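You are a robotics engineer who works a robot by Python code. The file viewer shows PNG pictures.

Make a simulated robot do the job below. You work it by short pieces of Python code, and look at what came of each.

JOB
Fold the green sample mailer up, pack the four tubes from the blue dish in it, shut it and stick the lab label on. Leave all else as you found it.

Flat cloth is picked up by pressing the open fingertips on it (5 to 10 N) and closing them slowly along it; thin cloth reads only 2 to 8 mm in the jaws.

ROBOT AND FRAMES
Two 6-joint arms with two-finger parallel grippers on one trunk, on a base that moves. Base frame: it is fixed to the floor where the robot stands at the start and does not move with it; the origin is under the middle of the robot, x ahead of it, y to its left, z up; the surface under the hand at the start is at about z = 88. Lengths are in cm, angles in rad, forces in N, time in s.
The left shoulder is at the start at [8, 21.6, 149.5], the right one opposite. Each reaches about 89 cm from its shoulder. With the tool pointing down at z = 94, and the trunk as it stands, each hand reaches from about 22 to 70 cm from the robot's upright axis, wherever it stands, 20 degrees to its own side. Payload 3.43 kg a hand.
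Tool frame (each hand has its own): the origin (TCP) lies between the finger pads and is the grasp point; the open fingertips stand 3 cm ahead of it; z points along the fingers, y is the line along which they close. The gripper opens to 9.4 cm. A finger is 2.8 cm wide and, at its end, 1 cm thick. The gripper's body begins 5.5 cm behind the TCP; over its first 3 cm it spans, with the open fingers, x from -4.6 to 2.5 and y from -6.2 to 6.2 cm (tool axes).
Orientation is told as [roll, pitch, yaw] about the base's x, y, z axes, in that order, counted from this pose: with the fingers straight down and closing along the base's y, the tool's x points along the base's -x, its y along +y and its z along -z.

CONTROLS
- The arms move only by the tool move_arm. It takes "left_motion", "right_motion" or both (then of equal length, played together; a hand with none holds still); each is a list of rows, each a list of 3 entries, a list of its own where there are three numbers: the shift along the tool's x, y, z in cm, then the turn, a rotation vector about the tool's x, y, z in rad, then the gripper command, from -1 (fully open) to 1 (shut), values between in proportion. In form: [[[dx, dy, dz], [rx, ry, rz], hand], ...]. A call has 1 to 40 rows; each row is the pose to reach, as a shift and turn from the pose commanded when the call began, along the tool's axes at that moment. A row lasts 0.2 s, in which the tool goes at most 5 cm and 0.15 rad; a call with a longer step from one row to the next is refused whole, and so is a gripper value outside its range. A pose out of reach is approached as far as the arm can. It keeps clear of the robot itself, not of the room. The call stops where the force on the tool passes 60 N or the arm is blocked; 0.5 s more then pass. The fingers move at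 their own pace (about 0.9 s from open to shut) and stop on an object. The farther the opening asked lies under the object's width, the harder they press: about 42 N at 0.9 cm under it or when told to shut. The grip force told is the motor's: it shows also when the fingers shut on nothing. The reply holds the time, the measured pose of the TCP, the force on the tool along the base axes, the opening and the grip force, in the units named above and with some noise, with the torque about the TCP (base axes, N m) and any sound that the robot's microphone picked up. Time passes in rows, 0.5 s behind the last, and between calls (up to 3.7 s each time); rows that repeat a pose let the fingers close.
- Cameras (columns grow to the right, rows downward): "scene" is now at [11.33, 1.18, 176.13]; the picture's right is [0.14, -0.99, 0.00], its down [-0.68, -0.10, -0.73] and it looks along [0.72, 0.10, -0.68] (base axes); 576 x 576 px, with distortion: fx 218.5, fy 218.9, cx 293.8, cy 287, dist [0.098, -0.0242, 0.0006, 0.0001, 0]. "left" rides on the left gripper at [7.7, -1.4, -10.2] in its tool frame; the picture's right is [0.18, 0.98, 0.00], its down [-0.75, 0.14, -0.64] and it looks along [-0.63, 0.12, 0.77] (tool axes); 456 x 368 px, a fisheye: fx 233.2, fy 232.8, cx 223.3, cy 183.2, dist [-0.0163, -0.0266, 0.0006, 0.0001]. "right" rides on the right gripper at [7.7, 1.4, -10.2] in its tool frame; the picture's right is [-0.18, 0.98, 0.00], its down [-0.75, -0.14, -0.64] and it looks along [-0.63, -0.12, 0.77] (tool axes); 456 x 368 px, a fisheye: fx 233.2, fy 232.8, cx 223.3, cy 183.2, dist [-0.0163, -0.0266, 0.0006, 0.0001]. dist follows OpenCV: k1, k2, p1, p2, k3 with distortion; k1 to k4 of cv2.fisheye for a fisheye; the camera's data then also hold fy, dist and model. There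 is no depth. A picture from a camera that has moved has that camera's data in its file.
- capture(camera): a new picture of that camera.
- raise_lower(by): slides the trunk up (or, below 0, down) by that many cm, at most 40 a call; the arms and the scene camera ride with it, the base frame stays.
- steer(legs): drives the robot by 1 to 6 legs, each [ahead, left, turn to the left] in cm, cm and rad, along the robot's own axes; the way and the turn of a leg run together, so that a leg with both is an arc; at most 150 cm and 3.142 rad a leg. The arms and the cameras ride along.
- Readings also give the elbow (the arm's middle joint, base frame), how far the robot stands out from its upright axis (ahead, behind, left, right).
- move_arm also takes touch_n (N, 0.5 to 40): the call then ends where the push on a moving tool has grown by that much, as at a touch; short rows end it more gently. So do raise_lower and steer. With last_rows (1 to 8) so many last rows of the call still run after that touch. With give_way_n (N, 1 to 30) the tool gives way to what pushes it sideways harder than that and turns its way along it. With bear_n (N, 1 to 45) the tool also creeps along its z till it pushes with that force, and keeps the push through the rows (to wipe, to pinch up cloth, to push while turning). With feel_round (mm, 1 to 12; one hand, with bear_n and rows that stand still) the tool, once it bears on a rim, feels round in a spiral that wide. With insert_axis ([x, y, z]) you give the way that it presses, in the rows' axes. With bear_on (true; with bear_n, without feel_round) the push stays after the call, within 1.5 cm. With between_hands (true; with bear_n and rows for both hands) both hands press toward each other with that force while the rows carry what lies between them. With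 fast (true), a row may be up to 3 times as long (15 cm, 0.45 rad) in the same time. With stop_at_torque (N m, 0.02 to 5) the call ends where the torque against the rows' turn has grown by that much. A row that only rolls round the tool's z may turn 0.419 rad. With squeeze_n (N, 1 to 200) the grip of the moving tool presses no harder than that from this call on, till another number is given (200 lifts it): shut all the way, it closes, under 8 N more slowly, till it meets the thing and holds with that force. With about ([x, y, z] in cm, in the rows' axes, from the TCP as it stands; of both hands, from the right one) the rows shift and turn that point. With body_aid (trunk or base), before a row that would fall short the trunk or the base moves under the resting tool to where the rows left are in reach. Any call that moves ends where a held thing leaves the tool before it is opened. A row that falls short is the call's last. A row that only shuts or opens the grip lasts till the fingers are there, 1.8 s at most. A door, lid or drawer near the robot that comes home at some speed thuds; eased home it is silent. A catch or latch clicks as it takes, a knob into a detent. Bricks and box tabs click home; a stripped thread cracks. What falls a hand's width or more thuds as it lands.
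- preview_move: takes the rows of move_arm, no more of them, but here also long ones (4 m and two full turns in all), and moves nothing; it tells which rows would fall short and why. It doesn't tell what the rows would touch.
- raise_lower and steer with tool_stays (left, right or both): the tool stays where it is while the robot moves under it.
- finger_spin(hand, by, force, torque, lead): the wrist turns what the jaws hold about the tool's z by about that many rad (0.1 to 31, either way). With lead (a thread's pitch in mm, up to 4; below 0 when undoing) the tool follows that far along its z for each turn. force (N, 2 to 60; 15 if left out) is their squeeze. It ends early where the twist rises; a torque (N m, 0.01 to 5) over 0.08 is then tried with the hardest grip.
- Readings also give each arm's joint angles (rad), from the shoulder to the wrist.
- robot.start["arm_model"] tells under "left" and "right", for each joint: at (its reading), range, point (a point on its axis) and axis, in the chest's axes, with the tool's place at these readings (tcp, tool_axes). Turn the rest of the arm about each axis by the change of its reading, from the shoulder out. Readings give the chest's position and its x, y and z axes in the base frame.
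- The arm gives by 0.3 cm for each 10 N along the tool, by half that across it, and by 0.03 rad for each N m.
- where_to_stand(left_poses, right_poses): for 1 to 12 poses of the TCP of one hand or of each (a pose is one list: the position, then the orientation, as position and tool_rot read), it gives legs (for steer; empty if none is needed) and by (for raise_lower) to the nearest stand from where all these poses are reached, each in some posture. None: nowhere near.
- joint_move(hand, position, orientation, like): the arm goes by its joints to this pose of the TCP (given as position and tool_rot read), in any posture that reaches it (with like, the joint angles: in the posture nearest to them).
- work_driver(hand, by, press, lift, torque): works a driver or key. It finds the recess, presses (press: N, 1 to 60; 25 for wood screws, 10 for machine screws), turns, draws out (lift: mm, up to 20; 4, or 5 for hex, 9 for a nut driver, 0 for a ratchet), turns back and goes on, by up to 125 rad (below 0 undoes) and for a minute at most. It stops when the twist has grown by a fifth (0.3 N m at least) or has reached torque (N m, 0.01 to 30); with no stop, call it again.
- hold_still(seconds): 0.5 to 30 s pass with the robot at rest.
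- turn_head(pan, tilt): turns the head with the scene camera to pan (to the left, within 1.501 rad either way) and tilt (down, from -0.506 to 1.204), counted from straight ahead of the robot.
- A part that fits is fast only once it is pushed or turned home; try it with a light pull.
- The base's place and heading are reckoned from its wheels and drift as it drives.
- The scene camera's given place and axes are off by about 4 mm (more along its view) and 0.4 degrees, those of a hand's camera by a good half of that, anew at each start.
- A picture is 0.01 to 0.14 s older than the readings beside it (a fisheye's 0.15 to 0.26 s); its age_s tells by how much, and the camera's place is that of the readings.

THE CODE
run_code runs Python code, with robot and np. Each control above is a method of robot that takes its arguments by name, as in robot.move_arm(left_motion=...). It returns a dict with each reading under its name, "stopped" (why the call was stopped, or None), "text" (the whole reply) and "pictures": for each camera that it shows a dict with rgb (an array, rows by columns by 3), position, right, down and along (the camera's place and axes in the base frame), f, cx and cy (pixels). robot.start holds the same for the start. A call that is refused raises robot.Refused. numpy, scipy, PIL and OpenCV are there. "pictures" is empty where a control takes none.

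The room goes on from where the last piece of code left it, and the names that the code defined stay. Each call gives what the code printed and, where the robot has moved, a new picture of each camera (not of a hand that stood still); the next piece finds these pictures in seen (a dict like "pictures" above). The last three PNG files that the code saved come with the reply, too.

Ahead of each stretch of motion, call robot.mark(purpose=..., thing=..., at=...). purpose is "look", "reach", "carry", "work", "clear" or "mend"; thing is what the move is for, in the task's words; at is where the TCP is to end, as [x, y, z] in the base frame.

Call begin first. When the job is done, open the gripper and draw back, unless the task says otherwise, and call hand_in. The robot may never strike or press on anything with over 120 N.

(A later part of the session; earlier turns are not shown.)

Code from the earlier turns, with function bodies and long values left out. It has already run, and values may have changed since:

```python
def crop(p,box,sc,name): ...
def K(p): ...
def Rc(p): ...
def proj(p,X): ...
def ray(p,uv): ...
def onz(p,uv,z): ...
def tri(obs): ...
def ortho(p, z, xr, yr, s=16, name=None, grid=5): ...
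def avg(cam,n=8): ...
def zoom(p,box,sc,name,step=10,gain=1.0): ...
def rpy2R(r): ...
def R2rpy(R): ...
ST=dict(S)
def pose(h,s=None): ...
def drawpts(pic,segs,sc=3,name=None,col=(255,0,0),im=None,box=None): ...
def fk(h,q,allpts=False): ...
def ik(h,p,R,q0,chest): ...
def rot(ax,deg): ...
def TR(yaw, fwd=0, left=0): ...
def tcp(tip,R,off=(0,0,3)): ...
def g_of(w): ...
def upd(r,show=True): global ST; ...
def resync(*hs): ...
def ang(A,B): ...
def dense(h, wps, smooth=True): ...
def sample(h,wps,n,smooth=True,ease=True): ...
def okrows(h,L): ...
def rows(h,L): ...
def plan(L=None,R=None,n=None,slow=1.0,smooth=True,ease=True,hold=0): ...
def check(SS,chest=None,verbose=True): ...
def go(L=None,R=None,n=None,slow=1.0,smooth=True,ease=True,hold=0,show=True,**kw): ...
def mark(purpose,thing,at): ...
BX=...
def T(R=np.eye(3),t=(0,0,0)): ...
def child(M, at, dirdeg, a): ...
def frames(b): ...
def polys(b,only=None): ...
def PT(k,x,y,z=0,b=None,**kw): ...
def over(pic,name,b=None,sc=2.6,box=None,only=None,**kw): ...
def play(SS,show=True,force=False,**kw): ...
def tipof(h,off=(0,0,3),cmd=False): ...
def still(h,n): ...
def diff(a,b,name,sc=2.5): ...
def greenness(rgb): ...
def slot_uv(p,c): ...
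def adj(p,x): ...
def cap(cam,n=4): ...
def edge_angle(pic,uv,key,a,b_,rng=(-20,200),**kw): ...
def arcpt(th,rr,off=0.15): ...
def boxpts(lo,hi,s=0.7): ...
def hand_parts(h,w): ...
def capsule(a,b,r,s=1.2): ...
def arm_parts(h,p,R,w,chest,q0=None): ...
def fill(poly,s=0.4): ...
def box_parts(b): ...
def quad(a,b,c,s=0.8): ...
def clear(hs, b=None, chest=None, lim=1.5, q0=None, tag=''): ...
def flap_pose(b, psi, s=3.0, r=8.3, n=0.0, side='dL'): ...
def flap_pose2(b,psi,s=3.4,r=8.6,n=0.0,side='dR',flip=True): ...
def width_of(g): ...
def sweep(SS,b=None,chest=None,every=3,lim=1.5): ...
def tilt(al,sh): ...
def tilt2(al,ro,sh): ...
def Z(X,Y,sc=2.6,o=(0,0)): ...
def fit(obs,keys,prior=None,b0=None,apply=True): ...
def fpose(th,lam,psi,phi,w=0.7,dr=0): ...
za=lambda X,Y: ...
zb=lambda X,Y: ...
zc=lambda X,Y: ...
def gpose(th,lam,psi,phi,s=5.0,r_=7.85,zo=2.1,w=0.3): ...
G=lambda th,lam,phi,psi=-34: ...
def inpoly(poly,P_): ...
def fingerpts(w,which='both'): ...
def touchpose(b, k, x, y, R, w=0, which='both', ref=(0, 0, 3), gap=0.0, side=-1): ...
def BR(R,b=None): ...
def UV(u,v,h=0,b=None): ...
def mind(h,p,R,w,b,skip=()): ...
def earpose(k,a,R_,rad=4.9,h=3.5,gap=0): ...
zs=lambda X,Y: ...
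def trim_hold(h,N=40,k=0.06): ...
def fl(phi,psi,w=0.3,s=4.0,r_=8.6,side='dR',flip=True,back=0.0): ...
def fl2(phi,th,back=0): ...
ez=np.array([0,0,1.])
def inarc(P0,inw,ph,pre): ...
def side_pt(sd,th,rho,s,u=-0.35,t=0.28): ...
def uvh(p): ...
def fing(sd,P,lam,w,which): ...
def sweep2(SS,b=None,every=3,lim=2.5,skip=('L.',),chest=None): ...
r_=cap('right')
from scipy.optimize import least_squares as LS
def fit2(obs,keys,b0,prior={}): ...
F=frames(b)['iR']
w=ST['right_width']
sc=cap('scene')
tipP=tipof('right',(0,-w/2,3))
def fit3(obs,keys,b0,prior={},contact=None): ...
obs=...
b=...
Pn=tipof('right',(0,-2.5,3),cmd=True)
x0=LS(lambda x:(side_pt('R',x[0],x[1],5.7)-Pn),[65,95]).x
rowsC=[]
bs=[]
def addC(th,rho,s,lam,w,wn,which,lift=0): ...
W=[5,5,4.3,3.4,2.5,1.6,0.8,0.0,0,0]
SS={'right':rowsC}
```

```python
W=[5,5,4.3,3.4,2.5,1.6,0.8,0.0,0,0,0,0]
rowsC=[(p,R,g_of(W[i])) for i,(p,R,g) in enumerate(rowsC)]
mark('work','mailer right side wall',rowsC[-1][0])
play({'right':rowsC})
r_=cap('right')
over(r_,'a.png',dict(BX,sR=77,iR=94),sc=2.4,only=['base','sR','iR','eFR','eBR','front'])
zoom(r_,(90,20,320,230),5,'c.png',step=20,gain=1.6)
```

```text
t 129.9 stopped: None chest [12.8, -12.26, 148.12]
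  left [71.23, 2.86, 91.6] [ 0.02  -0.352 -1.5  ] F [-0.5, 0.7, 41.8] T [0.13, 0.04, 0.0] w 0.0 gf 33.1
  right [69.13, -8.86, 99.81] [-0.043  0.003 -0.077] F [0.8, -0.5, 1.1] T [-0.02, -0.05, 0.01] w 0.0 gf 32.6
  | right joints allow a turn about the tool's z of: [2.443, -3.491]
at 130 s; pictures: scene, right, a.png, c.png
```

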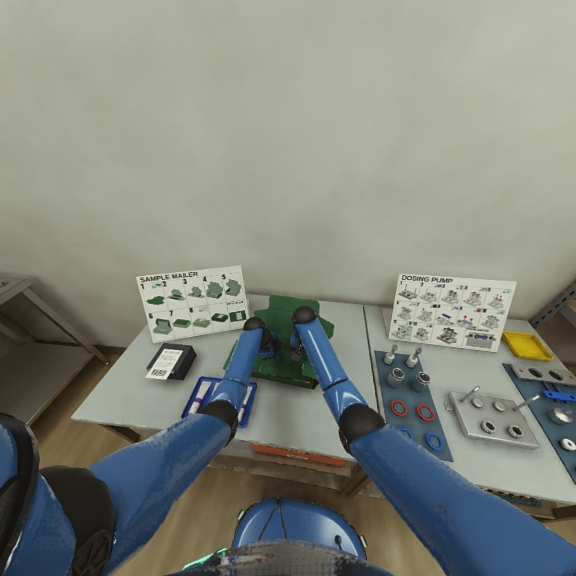

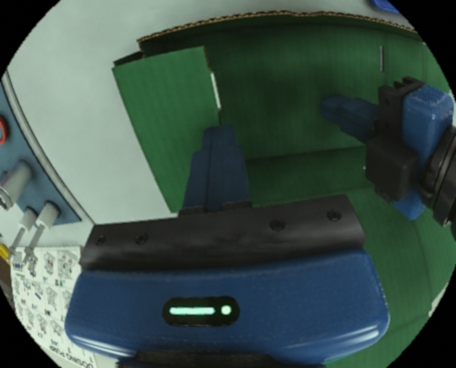

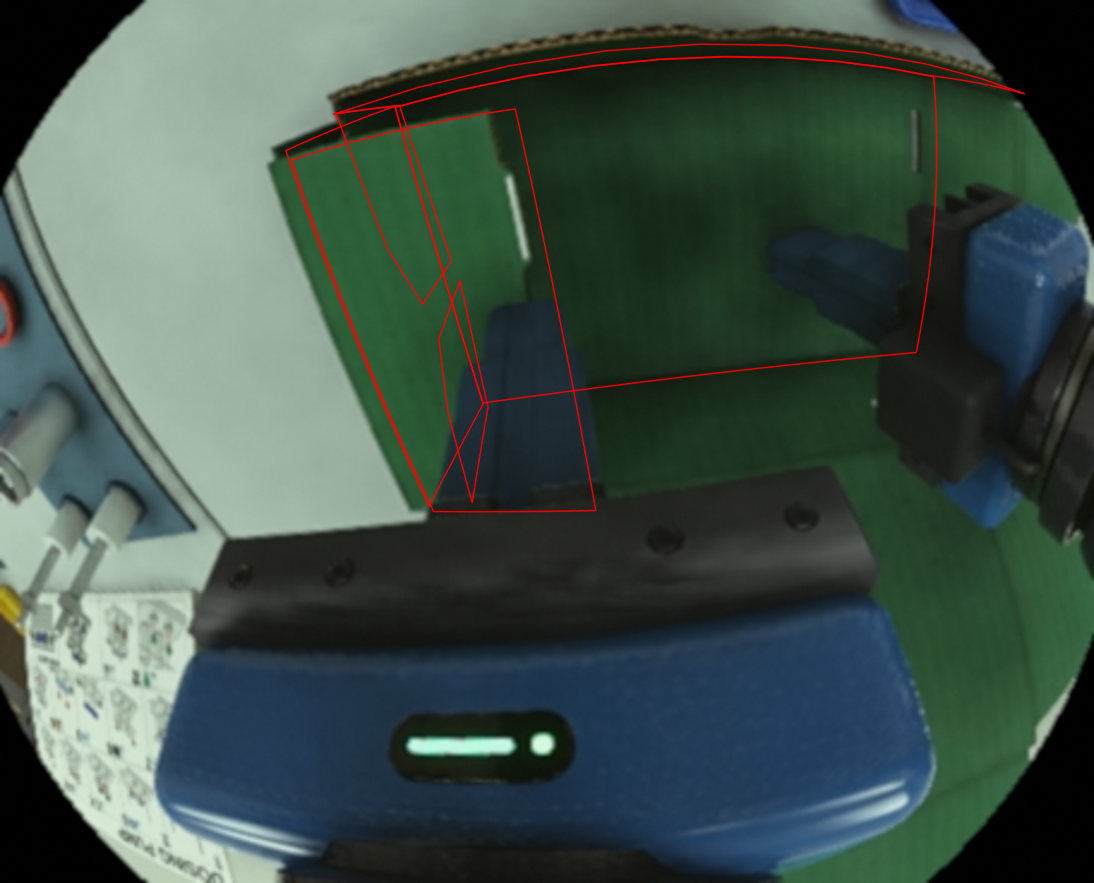

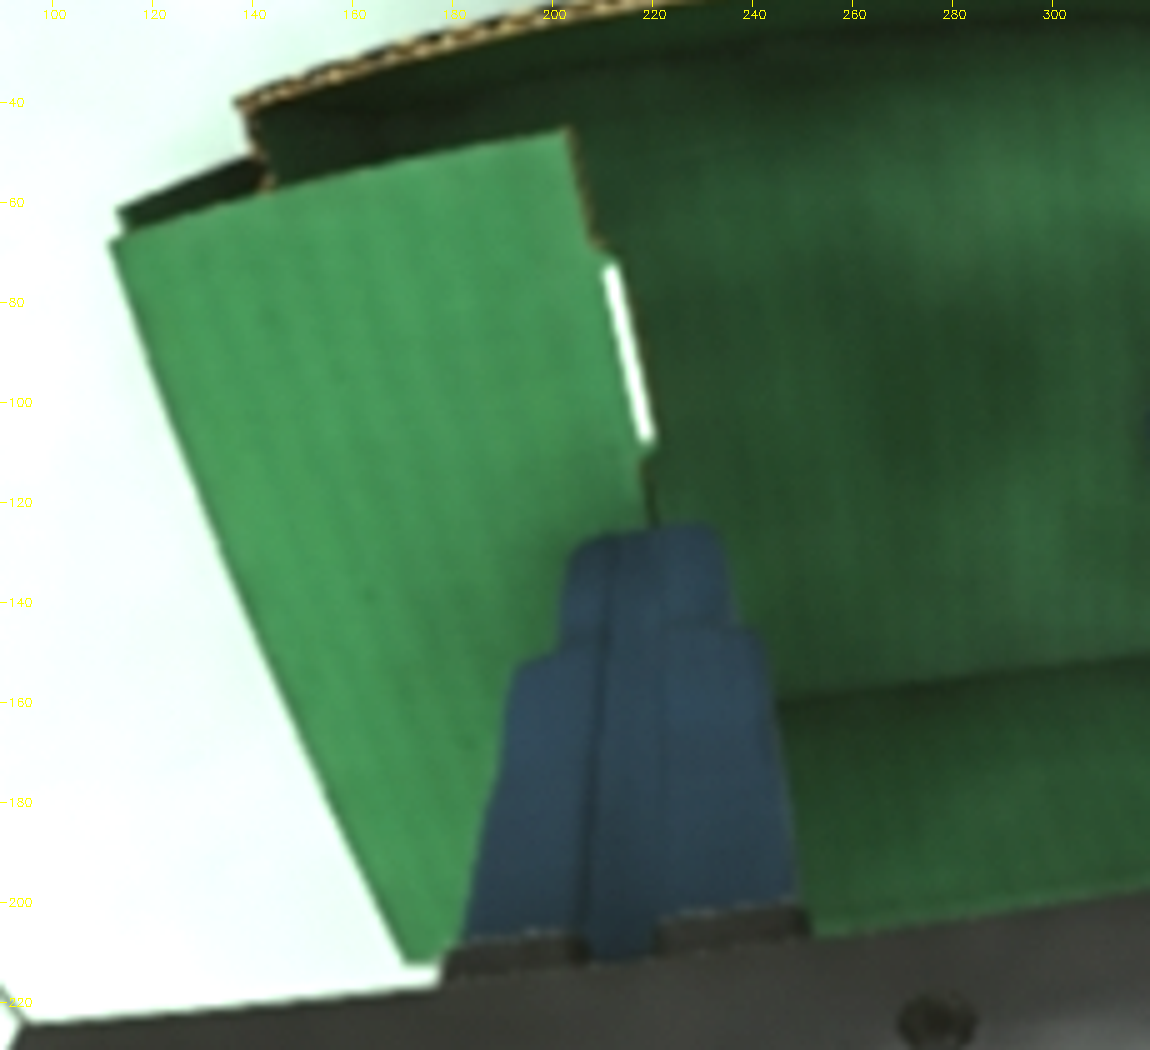

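```python
Pn=tipof('right',cmd=True); print(uvh(Pn))
Pt=UV(-0.35,-11.35+2.0,8.0); R=BR(TR(0,0,0))
mark('mend','mailer right side wall',tcp(Pt,R))
go(R=[(tcp(Pt,R),R,1.0)],n=6,hold=2)
r_=cap('right')
over(r_,'a.png',dict(BX,sR=60,iR=105),sc=2.4,only=['base','sR','iR','eFR','eBR','front'])
zoom(r_,(90,20,320,230),5,'c.png',step=20,gain=1.6)
```

```text
[-0.35 -6.87  8.52]
t 131.6 stopped: None chest [12.79, -12.28, 148.12]
  left [71.23, 2.86, 91.6] [ 0.02  -0.352 -1.501] F [-1.2, 1.1, 42.8] T [0.09, 0.03, 0.01] w 0.0 gf 32.6
  right [68.68, -11.45, 99.16] [-0.006  0.    -0.074] F [-0.2, 0.6, 1.2] T [-0.02, 0.01, 0.02] w 0.0 gf 32.5
  | right joints allow a turn about the tool's z of: [2.443, -3.491]
at 132 s; pictures: scene, right, a.png, c.png
```

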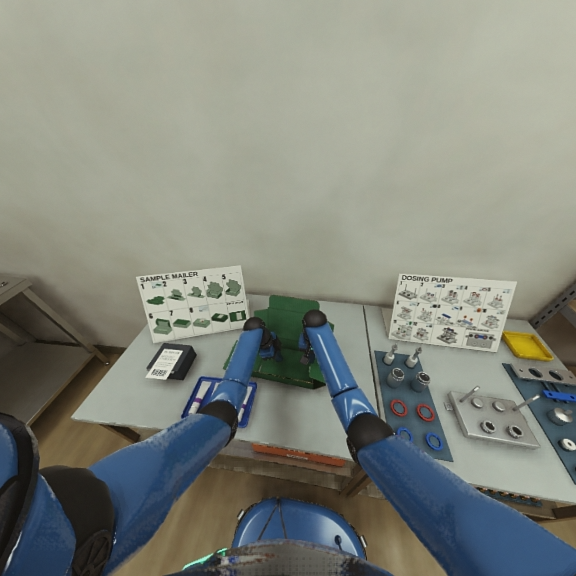

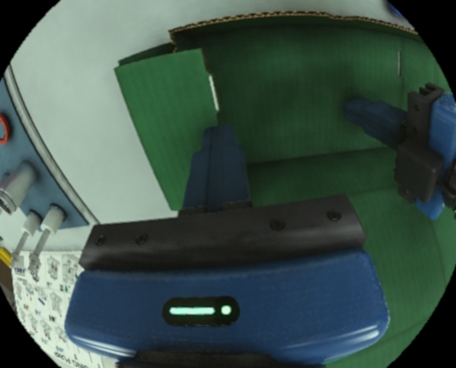

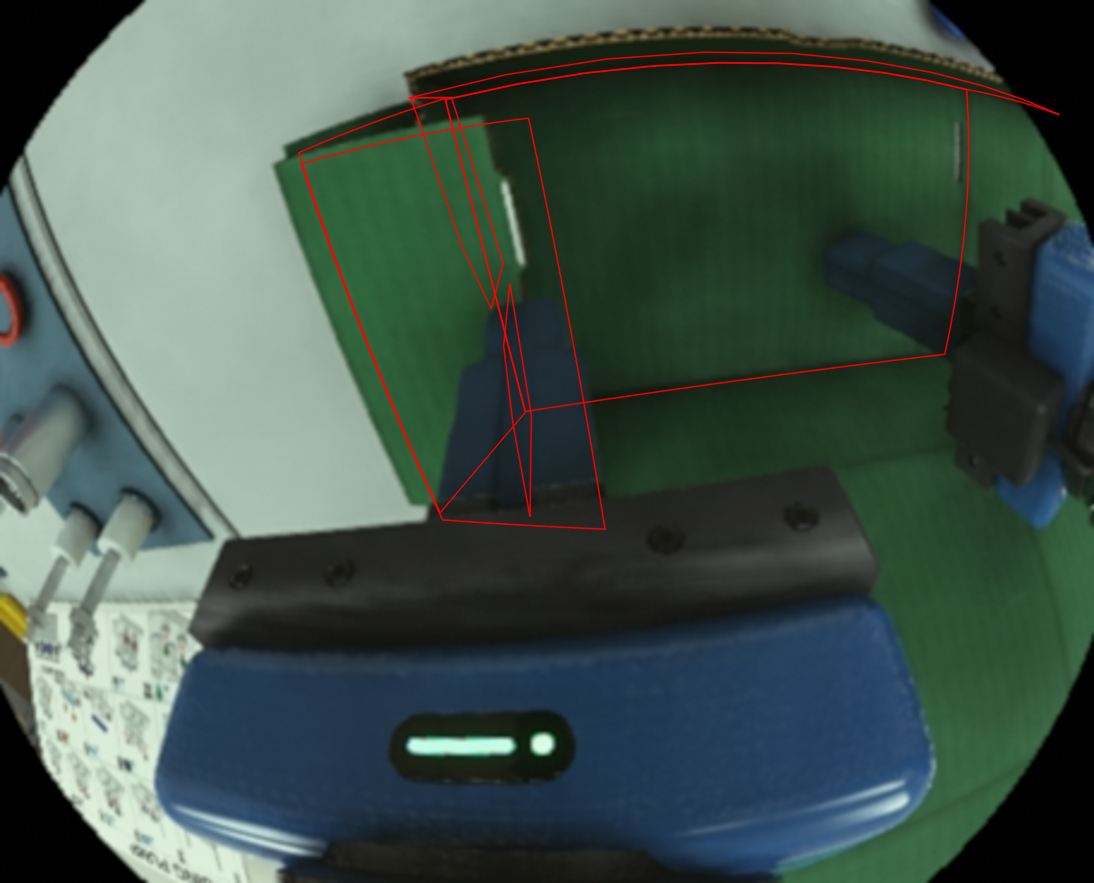

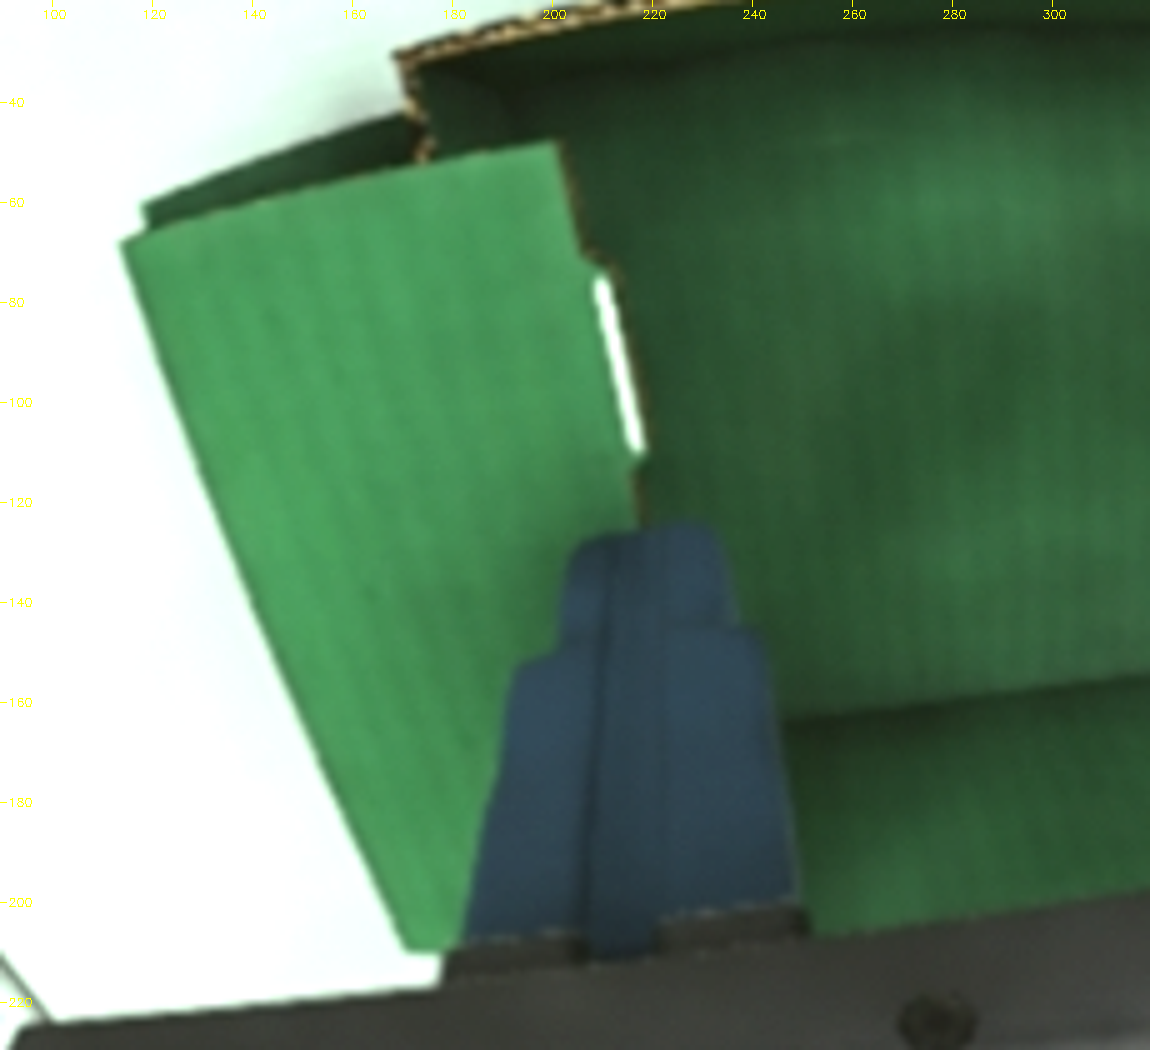

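```python
R=BR(TR(0,0,0))
def WP(sd,w,h,u=-0.35): return UV(u,(1 if sd=='L' else -1)*(11.35+w),h)
wp=[(tcp(WP('R',w_,h_),R),R,1.0) for w_,h_ in ((-0.6,9.6),(1.6,10.4),(4.0,10.0))]
mark('mend','mailer right side wall',wp[-1][0])
go(R=wp,n=7,hold=1)
r_=cap('right')
zoom(r_,(90,20,320,230),5,'c.png',step=20,gain=1.6)
sc=cap('scene'); zoom(sc,(270,320,360,410),10,'b.png',step=10,gain=1.5)
```

```text
t 133.4 stopped: None chest [12.81, -12.29, 148.12]
  left [71.23, 2.86, 91.6] [ 0.02 -0.35 -1.5 ] F [-1.1, 0.9, 42.1] T [0.17, 0.03, 0.0] w 0.0 gf 32.5
  right [68.6, -17.41, 100.98] [-0.006  0.    -0.074] F [0.1, 0.7, 1.1] T [0.02, -0.05, 0.01] w 0.0 gf 32.6
  | right joints allow a turn about the tool's z of: [2.443, -3.316]
at 133 s; pictures: scene, right, c.png, b.png
```

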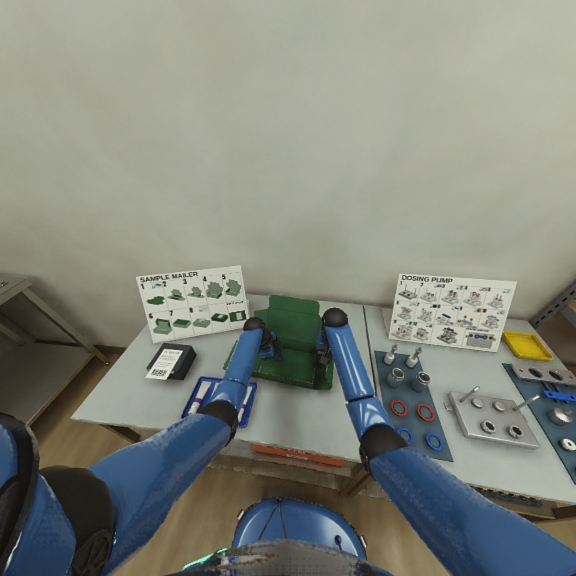

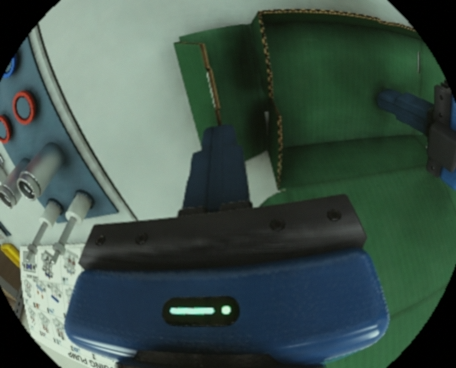

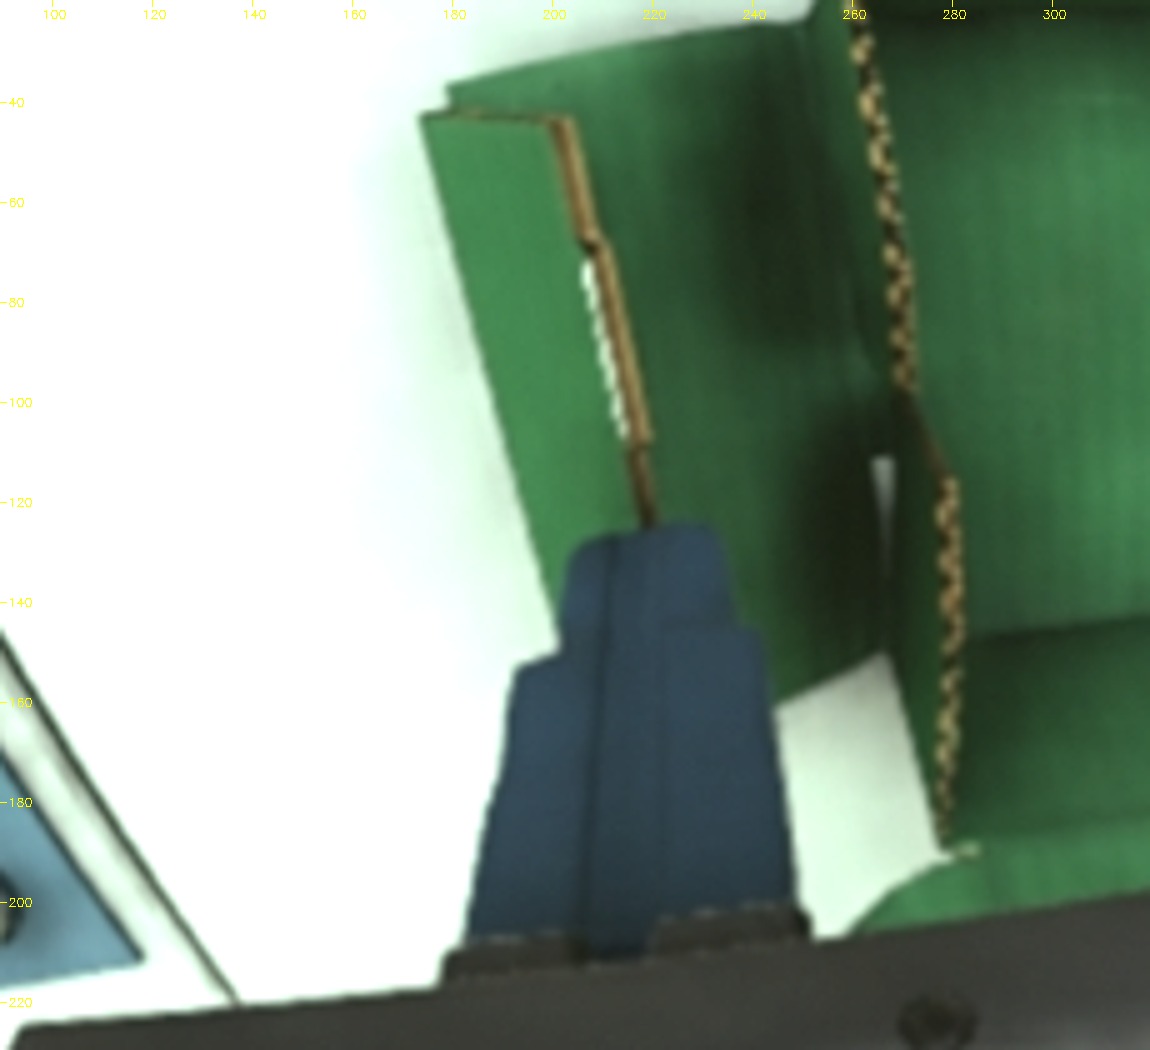

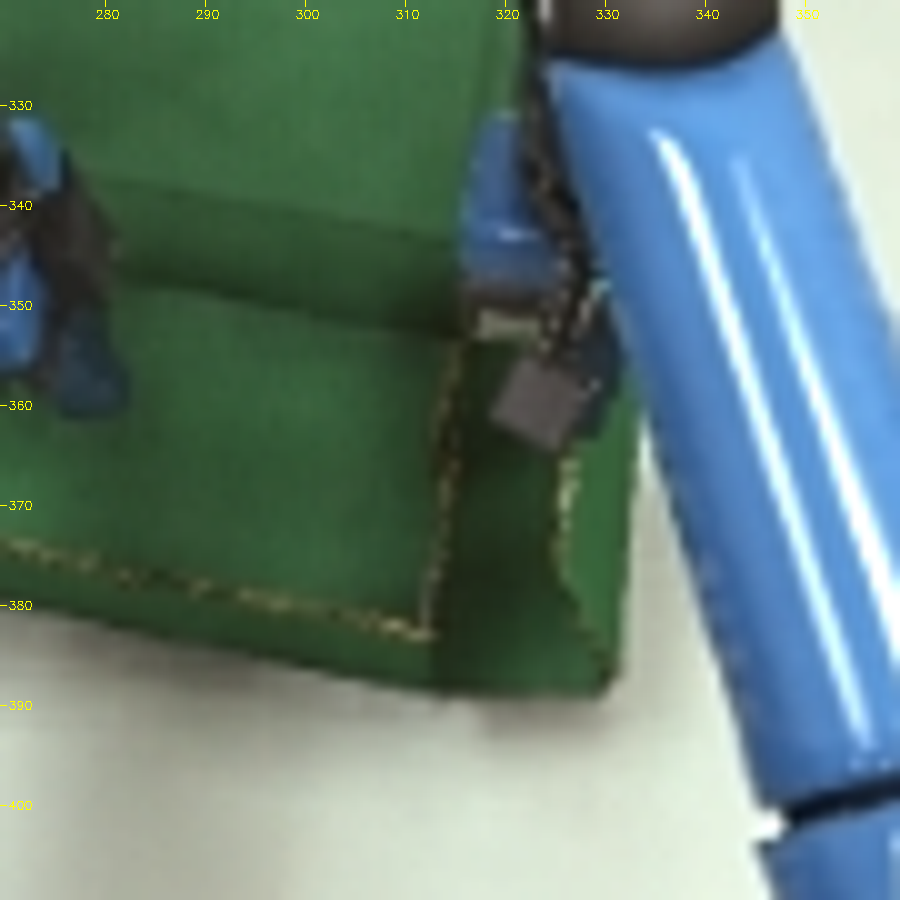

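```python
wp=[(tcp(WP('R',4.3,12.2),R),R,1.0),(tcp(WP('R',9.0,12.8),R),R,g_of(6.0))]
mark('mend','mailer right side wall',wp[-1][0])
go(R=wp,n=6)
r_=cap('right')
zoom(r_,(120,10,350,230),5,'c.png',step=20,gain=1.6)
sc=cap('scene'); zoom(sc,(270,320,360,410),10,'b.png',step=10,gain=1.5)
```

```text
t 135.7 stopped: None chest [12.81, -12.28, 148.12]
  left [71.23, 2.86, 91.6] [ 0.016 -0.351 -1.502] F [-1.5, 1.4, 42.7] T [0.14, 0.06, 0.02] w 0.0 gf 32.2
  right [68.31, -22.56, 103.81] [-0.001  0.001 -0.073] F [0.3, 0.4, 0.4] T [0.01, -0.01, 0.0] w 6.03 gf 0.1
  | right joints allow a turn about the tool's z of: [2.618, -3.316]
at 136 s; pictures: scene, right, c.png, b.png
```

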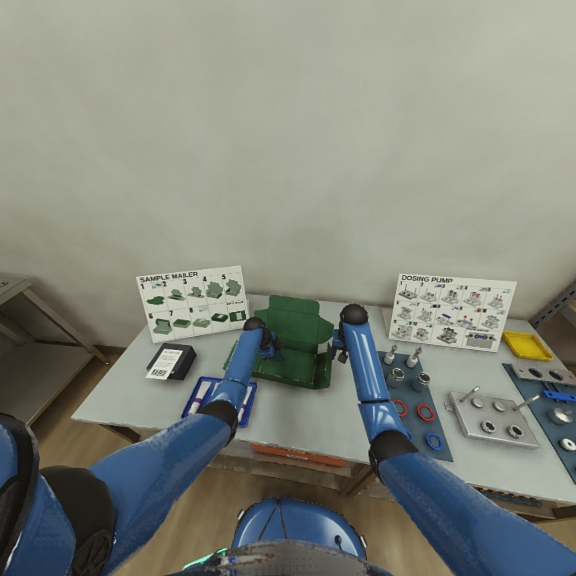

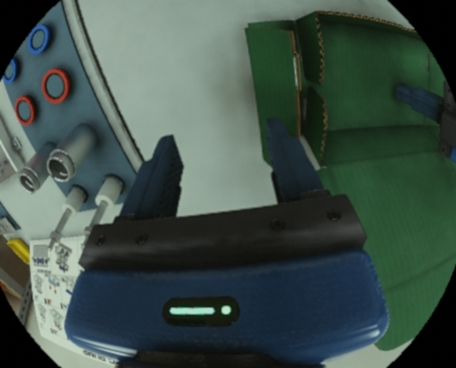

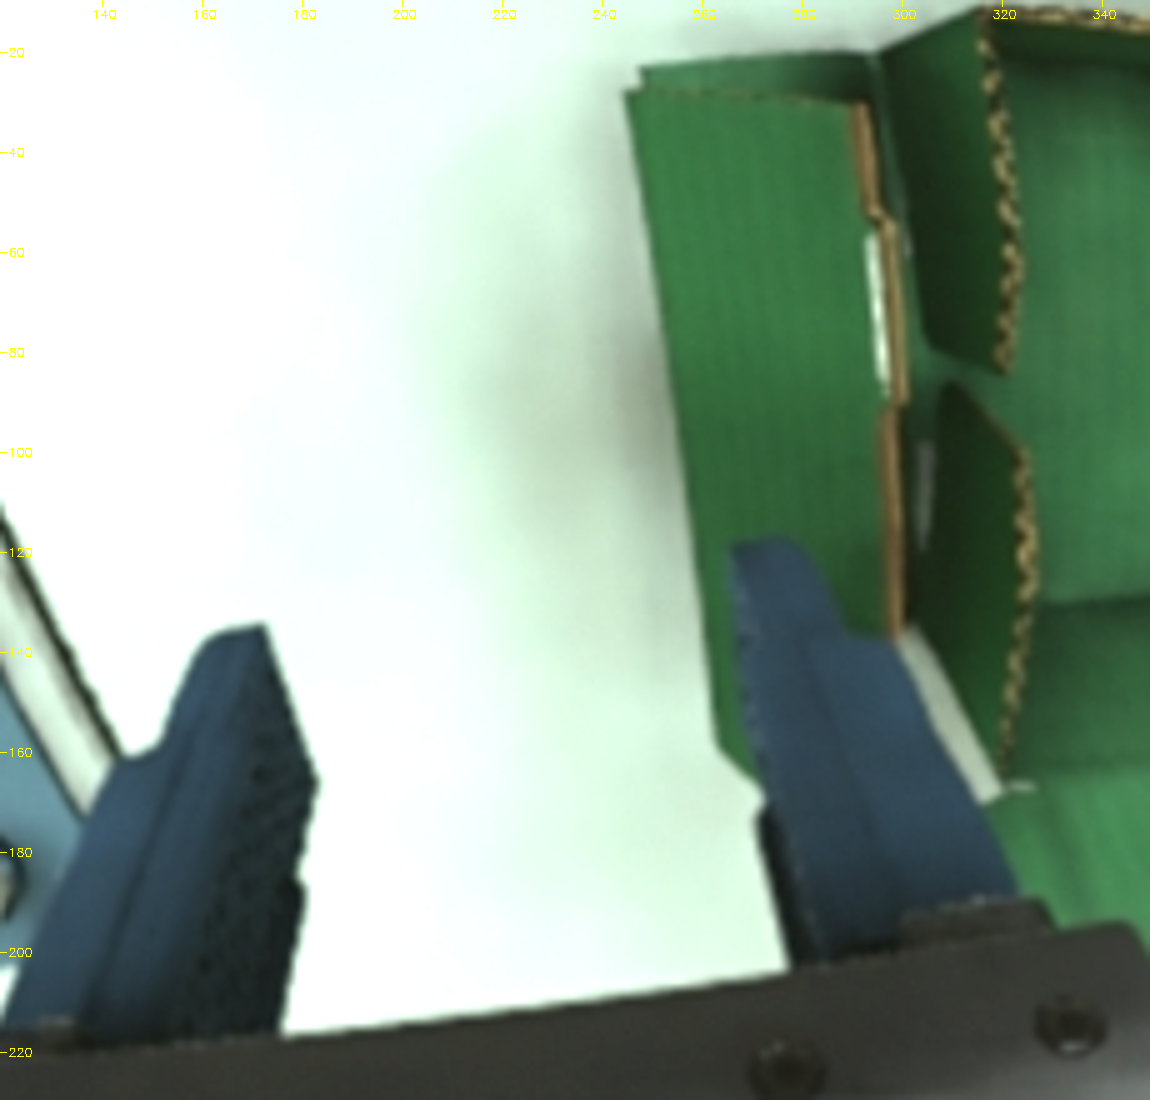

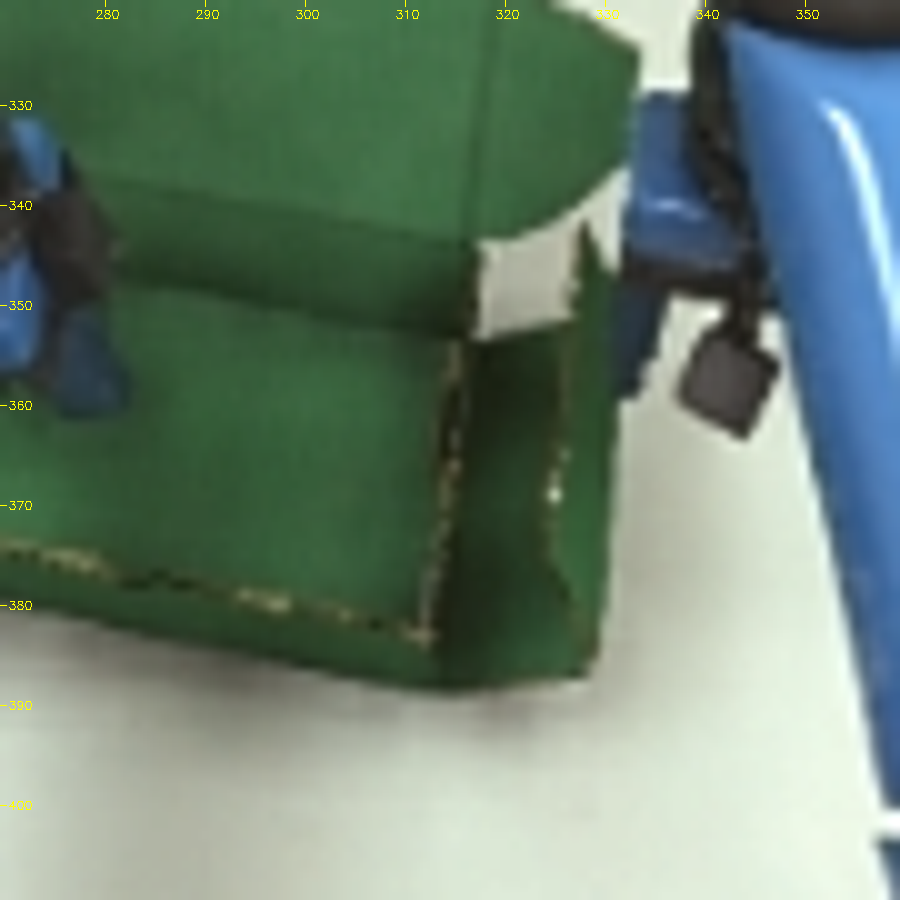

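```python
obs=[(r_,(289.5,31),'iR',(6.45,-6.75,-0.28)),(r_,(244.5,27.5),'iR',(0,-7,-0.28)),(r_,(247.5,23),'sR',(6.8,-7.3,-0.15)),(r_,(294,20),'sR',(0,-7.3,-0.15)),(r_,(262.5,159),'iR',(0,7,-0.28)),
 (sc,(327.7,341.5),'iR',(6.45,6.75,-0.15)),(sc,(324.8,376),'iR',(6.45,-6.75,-0.15)),(sc,(328.7,387),'sR',(6.8,-7.3,-0.15))]
b=fit3(obs,['sR','iR','x','y'],dict(BX,sR=40,iR=70),{'x':0.3,'y':0.3})
over(r_,'a.png',b,sc=2.4,only=['base','sR','iR','eFR','eBR','front','back'])
for k,o in {'edge near':[(r_,(291,31)),(sc,(324.8,376))],'fold near':[(r_,(244.5,27.5)),(sc,(328.9,386))]}.items():
    t=tri(o); print(k,t, uvh(t[0] if isinstance(t,tuple) else t))
```

```text
{'sR': 35.8, 'iR': 75.23, 'x': 69.74, 'y': -2.14} [-0.1 -0.5 -0.3  0.2 -0.4  0.9 -0.  -0.2  1.2  0.2  0.3  0.7 -0.2 -0.1
 -0.2  0.8 -0.1  0. ]
edge near (array([ 61.98949905, -16.5846577 ,  99.03244208]), [array([-0.6, -0.3]), array([-0.1, -0.1])]) [ -6.77 -14.94  10.75]
fold near (array([ 61.61282855, -18.76886375,  92.69053453]), [array([1.6, 0.3]), array([0.4, 0.2])]) [ -6.99 -17.15   4.41]
at 136 s; pictures: a.png
```

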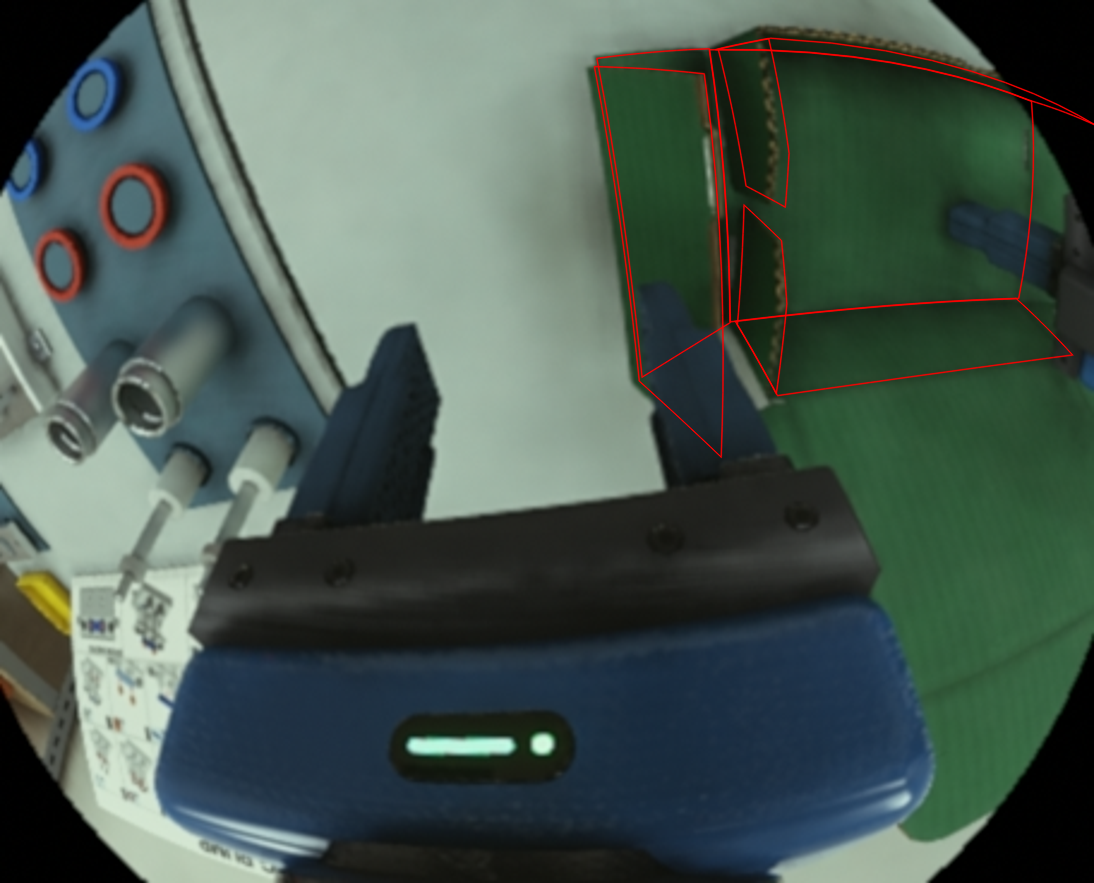

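```python
def roll_rows(sd,th0,rho0,s=4.6,w0=6.0,u=-0.35,verbose=True):
    sg=1 if sd=='L' else -1
    rows=[];bs=[]
    def add(th,rho,lam,w,gap=0):
        al=th+rho; R=BR(TR(0,0,-sg*lam))
        if al<180-lam: P=side_pt(sd,th,rho,s,u,0.28+gap); y=-sg*(w/2+1.0)
        else: P=side_pt(sd,th,rho,s-1.0,u,0.28+gap); y=-sg*w/2
        p=tcp(P,R,(0,y,3)); rows.append((p,R,g_of(w))); b=dict(BX); b['s'+sd]=th; b['i'+sd]=rho; bs.append(b)
        if verbose: print(len(rows)-1,round(th),round(rho),'w',round(w,1),'contact',uvh(P)[1:],'outer pad',uvh(p+R@np.array([0,sg*w/2,3]))[1:])
    return rows,bs,add
rowsD,bs,add=roll_rows('R',36,75)
add(36,75,8,6,gap=0.7)
for th,rho,lam in ((38,76,8),(45,78,8),(53,80,7),(61,82,6),(69,85,4),(76,88,2),(82,91,1),(86,96,0),(87,104,0)): add(th,rho,lam,6)
for th,rho,w in ((88,113,5.3),(88,123,4.5),(89,134,3.9),(89,145,3.2),(90,155,2.55),(90,163,2.1)): add(th,rho,0,w)
SS0=plan(R=[rowsD[0]],n=4,ease=False)
SS={'right':SS0['right']+rowsD[1:]}; bb=[bs[0]]*3+bs
check(SS); sweep2(SS,lambda i:bb[i],every=2,lim=1.5)
```

```text
0 36 75 w 6 contact [-16.33   9.36] outer pad [-23.26   8.39]
1 38 76 w 6 contact [-15.27   9.23] outer pad [-22.21   8.26]
2 45 78 w 6 contact [-13.97   9.56] outer pad [-20.9    8.59]
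3 53 80 w 6 contact [-12.47   9.73] outer pad [-19.42   8.88]
4 61 82 w 6 contact [-10.99   9.67] outer pad [-17.95   8.94]
5 69 85 w 6 contact [-9.5   9.31] outer pad [-16.48   8.83]
6 76 88 w 6 contact [-8.28  8.78] outer pad [-15.27   8.54]
7 82 91 w 6 contact [-7.31  8.17] outer pad [-14.31   8.05]
8 86 96 w 6 contact [-7.7   7.48] outer pad [-13.7    7.48]
9 87 104 w 6 contact [-7.55  6.87] outer pad [-13.55   6.87]
10 88 113 w 5.3 contact [-7.52  6.2 ] outer pad [-12.82   6.2 ]
11 88 123 w 4.5 contact [-7.71  5.56] outer pad [-12.21   5.56]
12 89 134 w 3.9 contact [-7.96  4.85] outer pad [-11.86   4.85]
13 89 145 w 3.2 contact [-8.41  4.29] outer pad [-11.61   4.29]
14 90 155 w 2.5 contact [-8.84  3.82] outer pad [-11.39   3.82]
15 90 163 w 2.1 contact [-9.29  3.55] outer pad [-11.39   3.55]
right rows 19 err 0.00 margin 0.10 jump 0.05 elbow 115.5 q [-0.42  0.5   0.    1.1  -0.   -1.6   0.49]
0 L e0.0 m0.53; R e0.0 m0.10
2 L e0.0 m0.53; R e0.0 m0.17; R.f+/iR 1.1
4 L e0.0 m0.53; R e0.0 m0.21; R.f+/iR 0.2
6 L e0.0 m0.53; R e0.0 m0.21; R.f+/iR 0.2
8 L e0.0 m0.53; R e0.0 m0.23; R.f+/iR 0.2
10 L e0.0 m0.53; R e0.0 m0.26; R.f+/iR 0.2
12 L e0.0 m0.53; R e0.0 m0.30; R.f+/iR 0.3
14 L e0.0 m0.53; R e0.0 m0.35; R.f+/iR 0.3; R.f-/eFR 1.4; R.f-/eBR 1.5; R.f-/sR 0.5; R.f-/iR 1.3; L.body/R.body 7.7
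16 L e0.0 m0.53; R e0.0 m0.39; R.f+/iR 0.3; R.f-/eFR 0.8; R.f-/eBR 0.9; R.f-/sR 0.0; R.f-/iR 1.0; L.body/R.body 7.4
18 L e0.0 m0.53; R e0.0 m0.41; R.f+/eFR 1.4; R.f+/eBR 1.4; R.f+/iR 0.3; R.f-/eFR 0.6; R.f-/eBR 0.6; R.f-/sR 0.1; R.f-/iR 0.9; L.body/R.body 7.4
at 136 s; pictures: none, as the robot has not moved
```

```python
rowsD,bs,add=roll_rows('R',36,75,verbose=False)
add(36,75,8,6,gap=0.7)
for th,rho,lam in ((38,76,8),(45,78,8),(53,80,7),(61,82,6),(69,85,4),(76,88,2),(82,91,1),(86,96,0),(87,104,0)): add(th,rho,lam,6)
for th,rho,w in ((88,113,5.3),(88,123,4.65),(89,134,4.15),(89,145,3.6)): add(th,rho,0,w)
SS={'right':SS0['right']+rowsD[1:]}
mark('work','mailer right side wall',rowsD[-1][0])
play(SS)
r_=cap('right')
over(r_,'a.png',dict(BX,sR=89,iR=145),sc=2.4,only=['base','sR','iR','front','back'])
zoom(r_,(110,10,340,230),5,'c.png',step=20,gain=1.6)
```

```text
t 139.4 stopped: None chest [12.78, -12.27, 148.11]
  left [71.23, 2.86, 91.6] [ 0.02  -0.354 -1.504] F [-0.3, 0.2, 42.7] T [0.13, 0.07, 0.0] w 0.0 gf 32.8
  right [68.94, -12.19, 95.57] [-0.001  0.003 -0.072] F [-0.2, 1.9, 1.8] T [0.09, 0.03, 0.0] w 3.61 gf 1.0
  | right joints allow a turn about the tool's z of: [2.443, -3.491]
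at 139 s; pictures: scene, right, a.png, c.png
```

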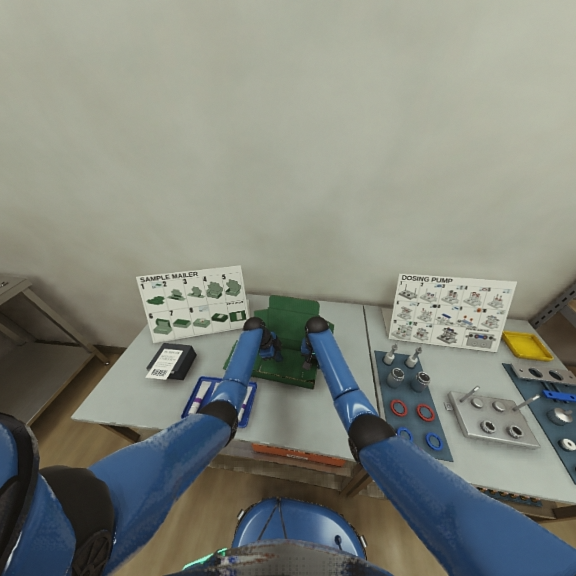

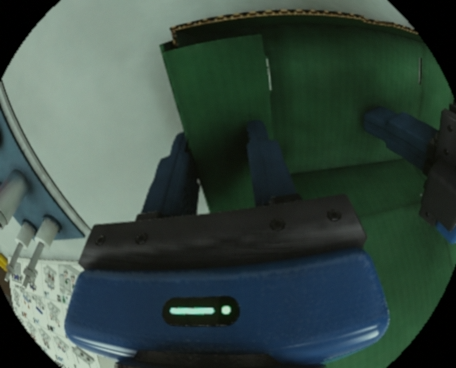

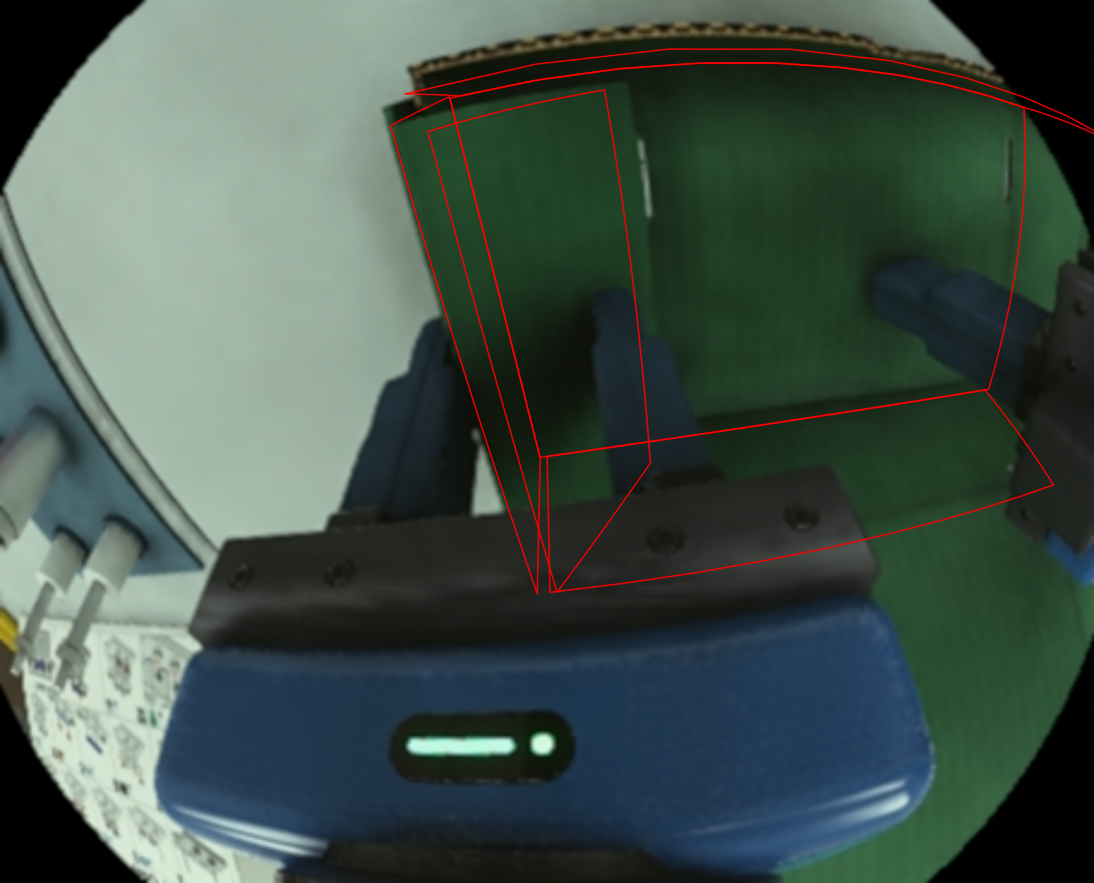

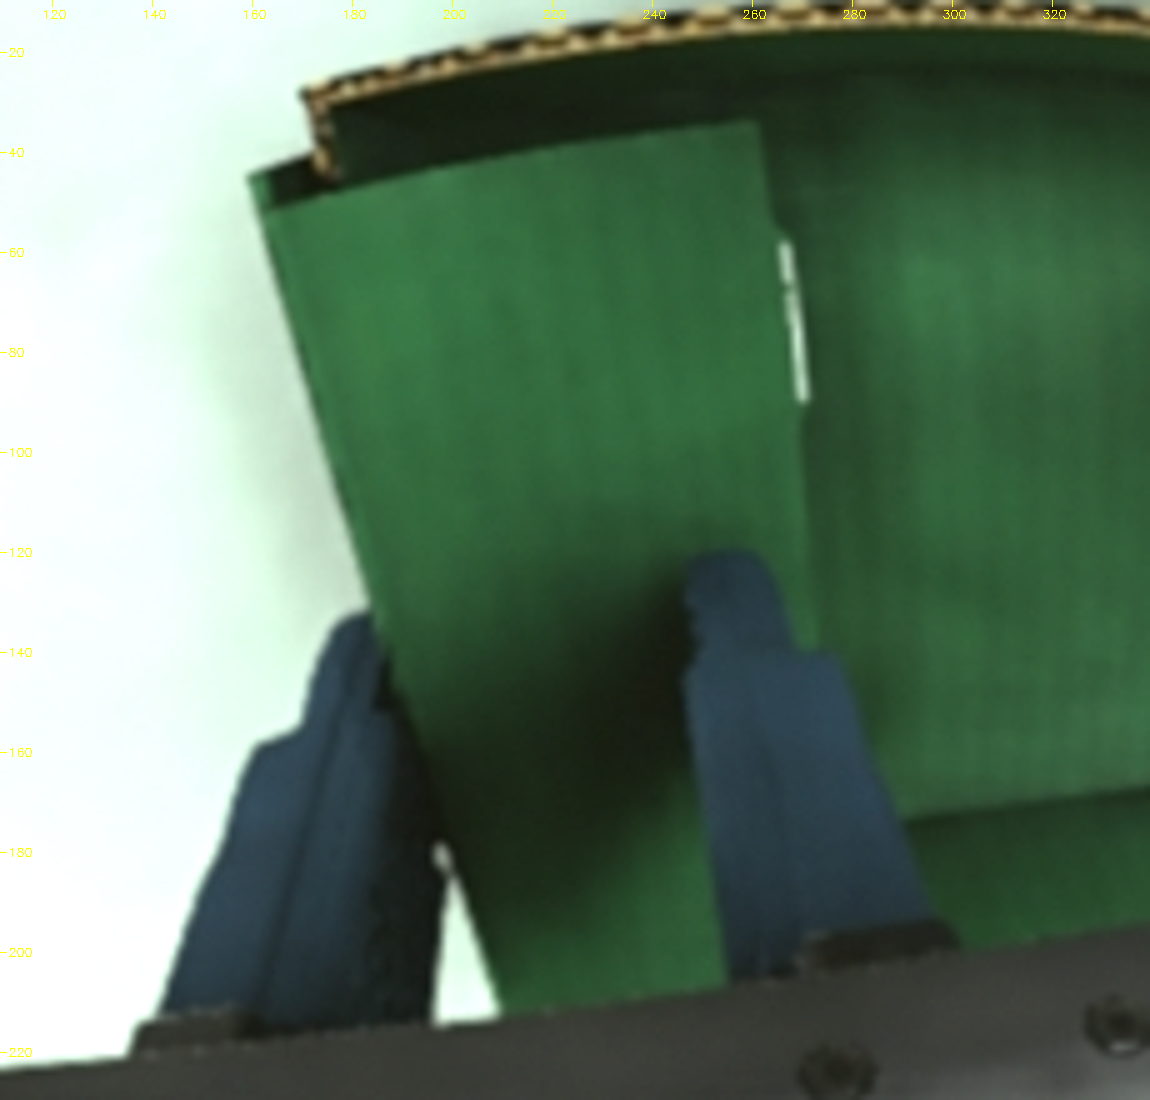

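```python
R=BR(TR(0,0,0))
rowsE=[]
for w_,h_ in ((3.0,3.8),(2.4,3.3),(1.9,2.9),(1.4,2.6)):
    v=-11.72+w_/2 if w_>1.5 else -11.0
    rowsE.append((tcp(UV(-0.35,v,h_),R),R,g_of(w_)))
pE=tcp(UV(-0.35,-11.1,2.5),R)
rowsE+=[(pE,R,g_of(0.6)),(pE,R,1.0),(pE,R,1.0)]
mark('work','mailer right side wall',pE)
r=play({'right':rowsE},squeeze_n=25)
print(ST['text'][-600:])
r_=cap('right')
zoom(r_,(110,10,340,230),5,'c.png',step=20,gain=1.6)
```

```text
t 141.3 stopped: None chest [12.8, -12.15, 147.81]
  left [71.23, 2.86, 91.6] [ 0.017 -0.354 -1.501] F [-1.1, -1.0, 42.3] T [0.09, 0.03, 0.01] w 0.0 gf 32.5
  right [68.88, -13.13, 93.62] [ 0.004  0.002 -0.075] F [2.7, 5.0, 2.5] T [0.09, -0.05, -0.03] w 1.32 gf 22.8
  | right joints allow a turn about the tool's z of: [2.443, -3.491]
0.075]
right_ft_force: [2.7, 5.0, 2.5]
right_mean force: [2.34, 5.58, 2.89]
right_torque: [0.09, -0.05, -0.03]
right_width: 1.32
right_grip_force: 22.8
right_joint angles: [-0.41, 0.499, 0.0, 1.063, 0.005, -1.567, 0.48]
right_elbow: [40.42, -25.65, 118.15]
right joints allow a turn about the tool's z of: [2.443, -3.491]
trunk travel left (down, up): [-81.1, 2.9]
robot x, y, heading: [13.59, -12.03, -0.008]
stands out: [62.4, 40.6, 38.2, 38.2]
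chest position: [12.8, -12.15, 147.81]
chest axes: [[1.0, -0.0046, 0.0044], [0.0046, 1.0, 0.0004], [-0.0044, -0.0004, 1.0]]
head pan, tilt: [0.14, 0.754]
at 142 s; pictures: scene, right, c.png
```

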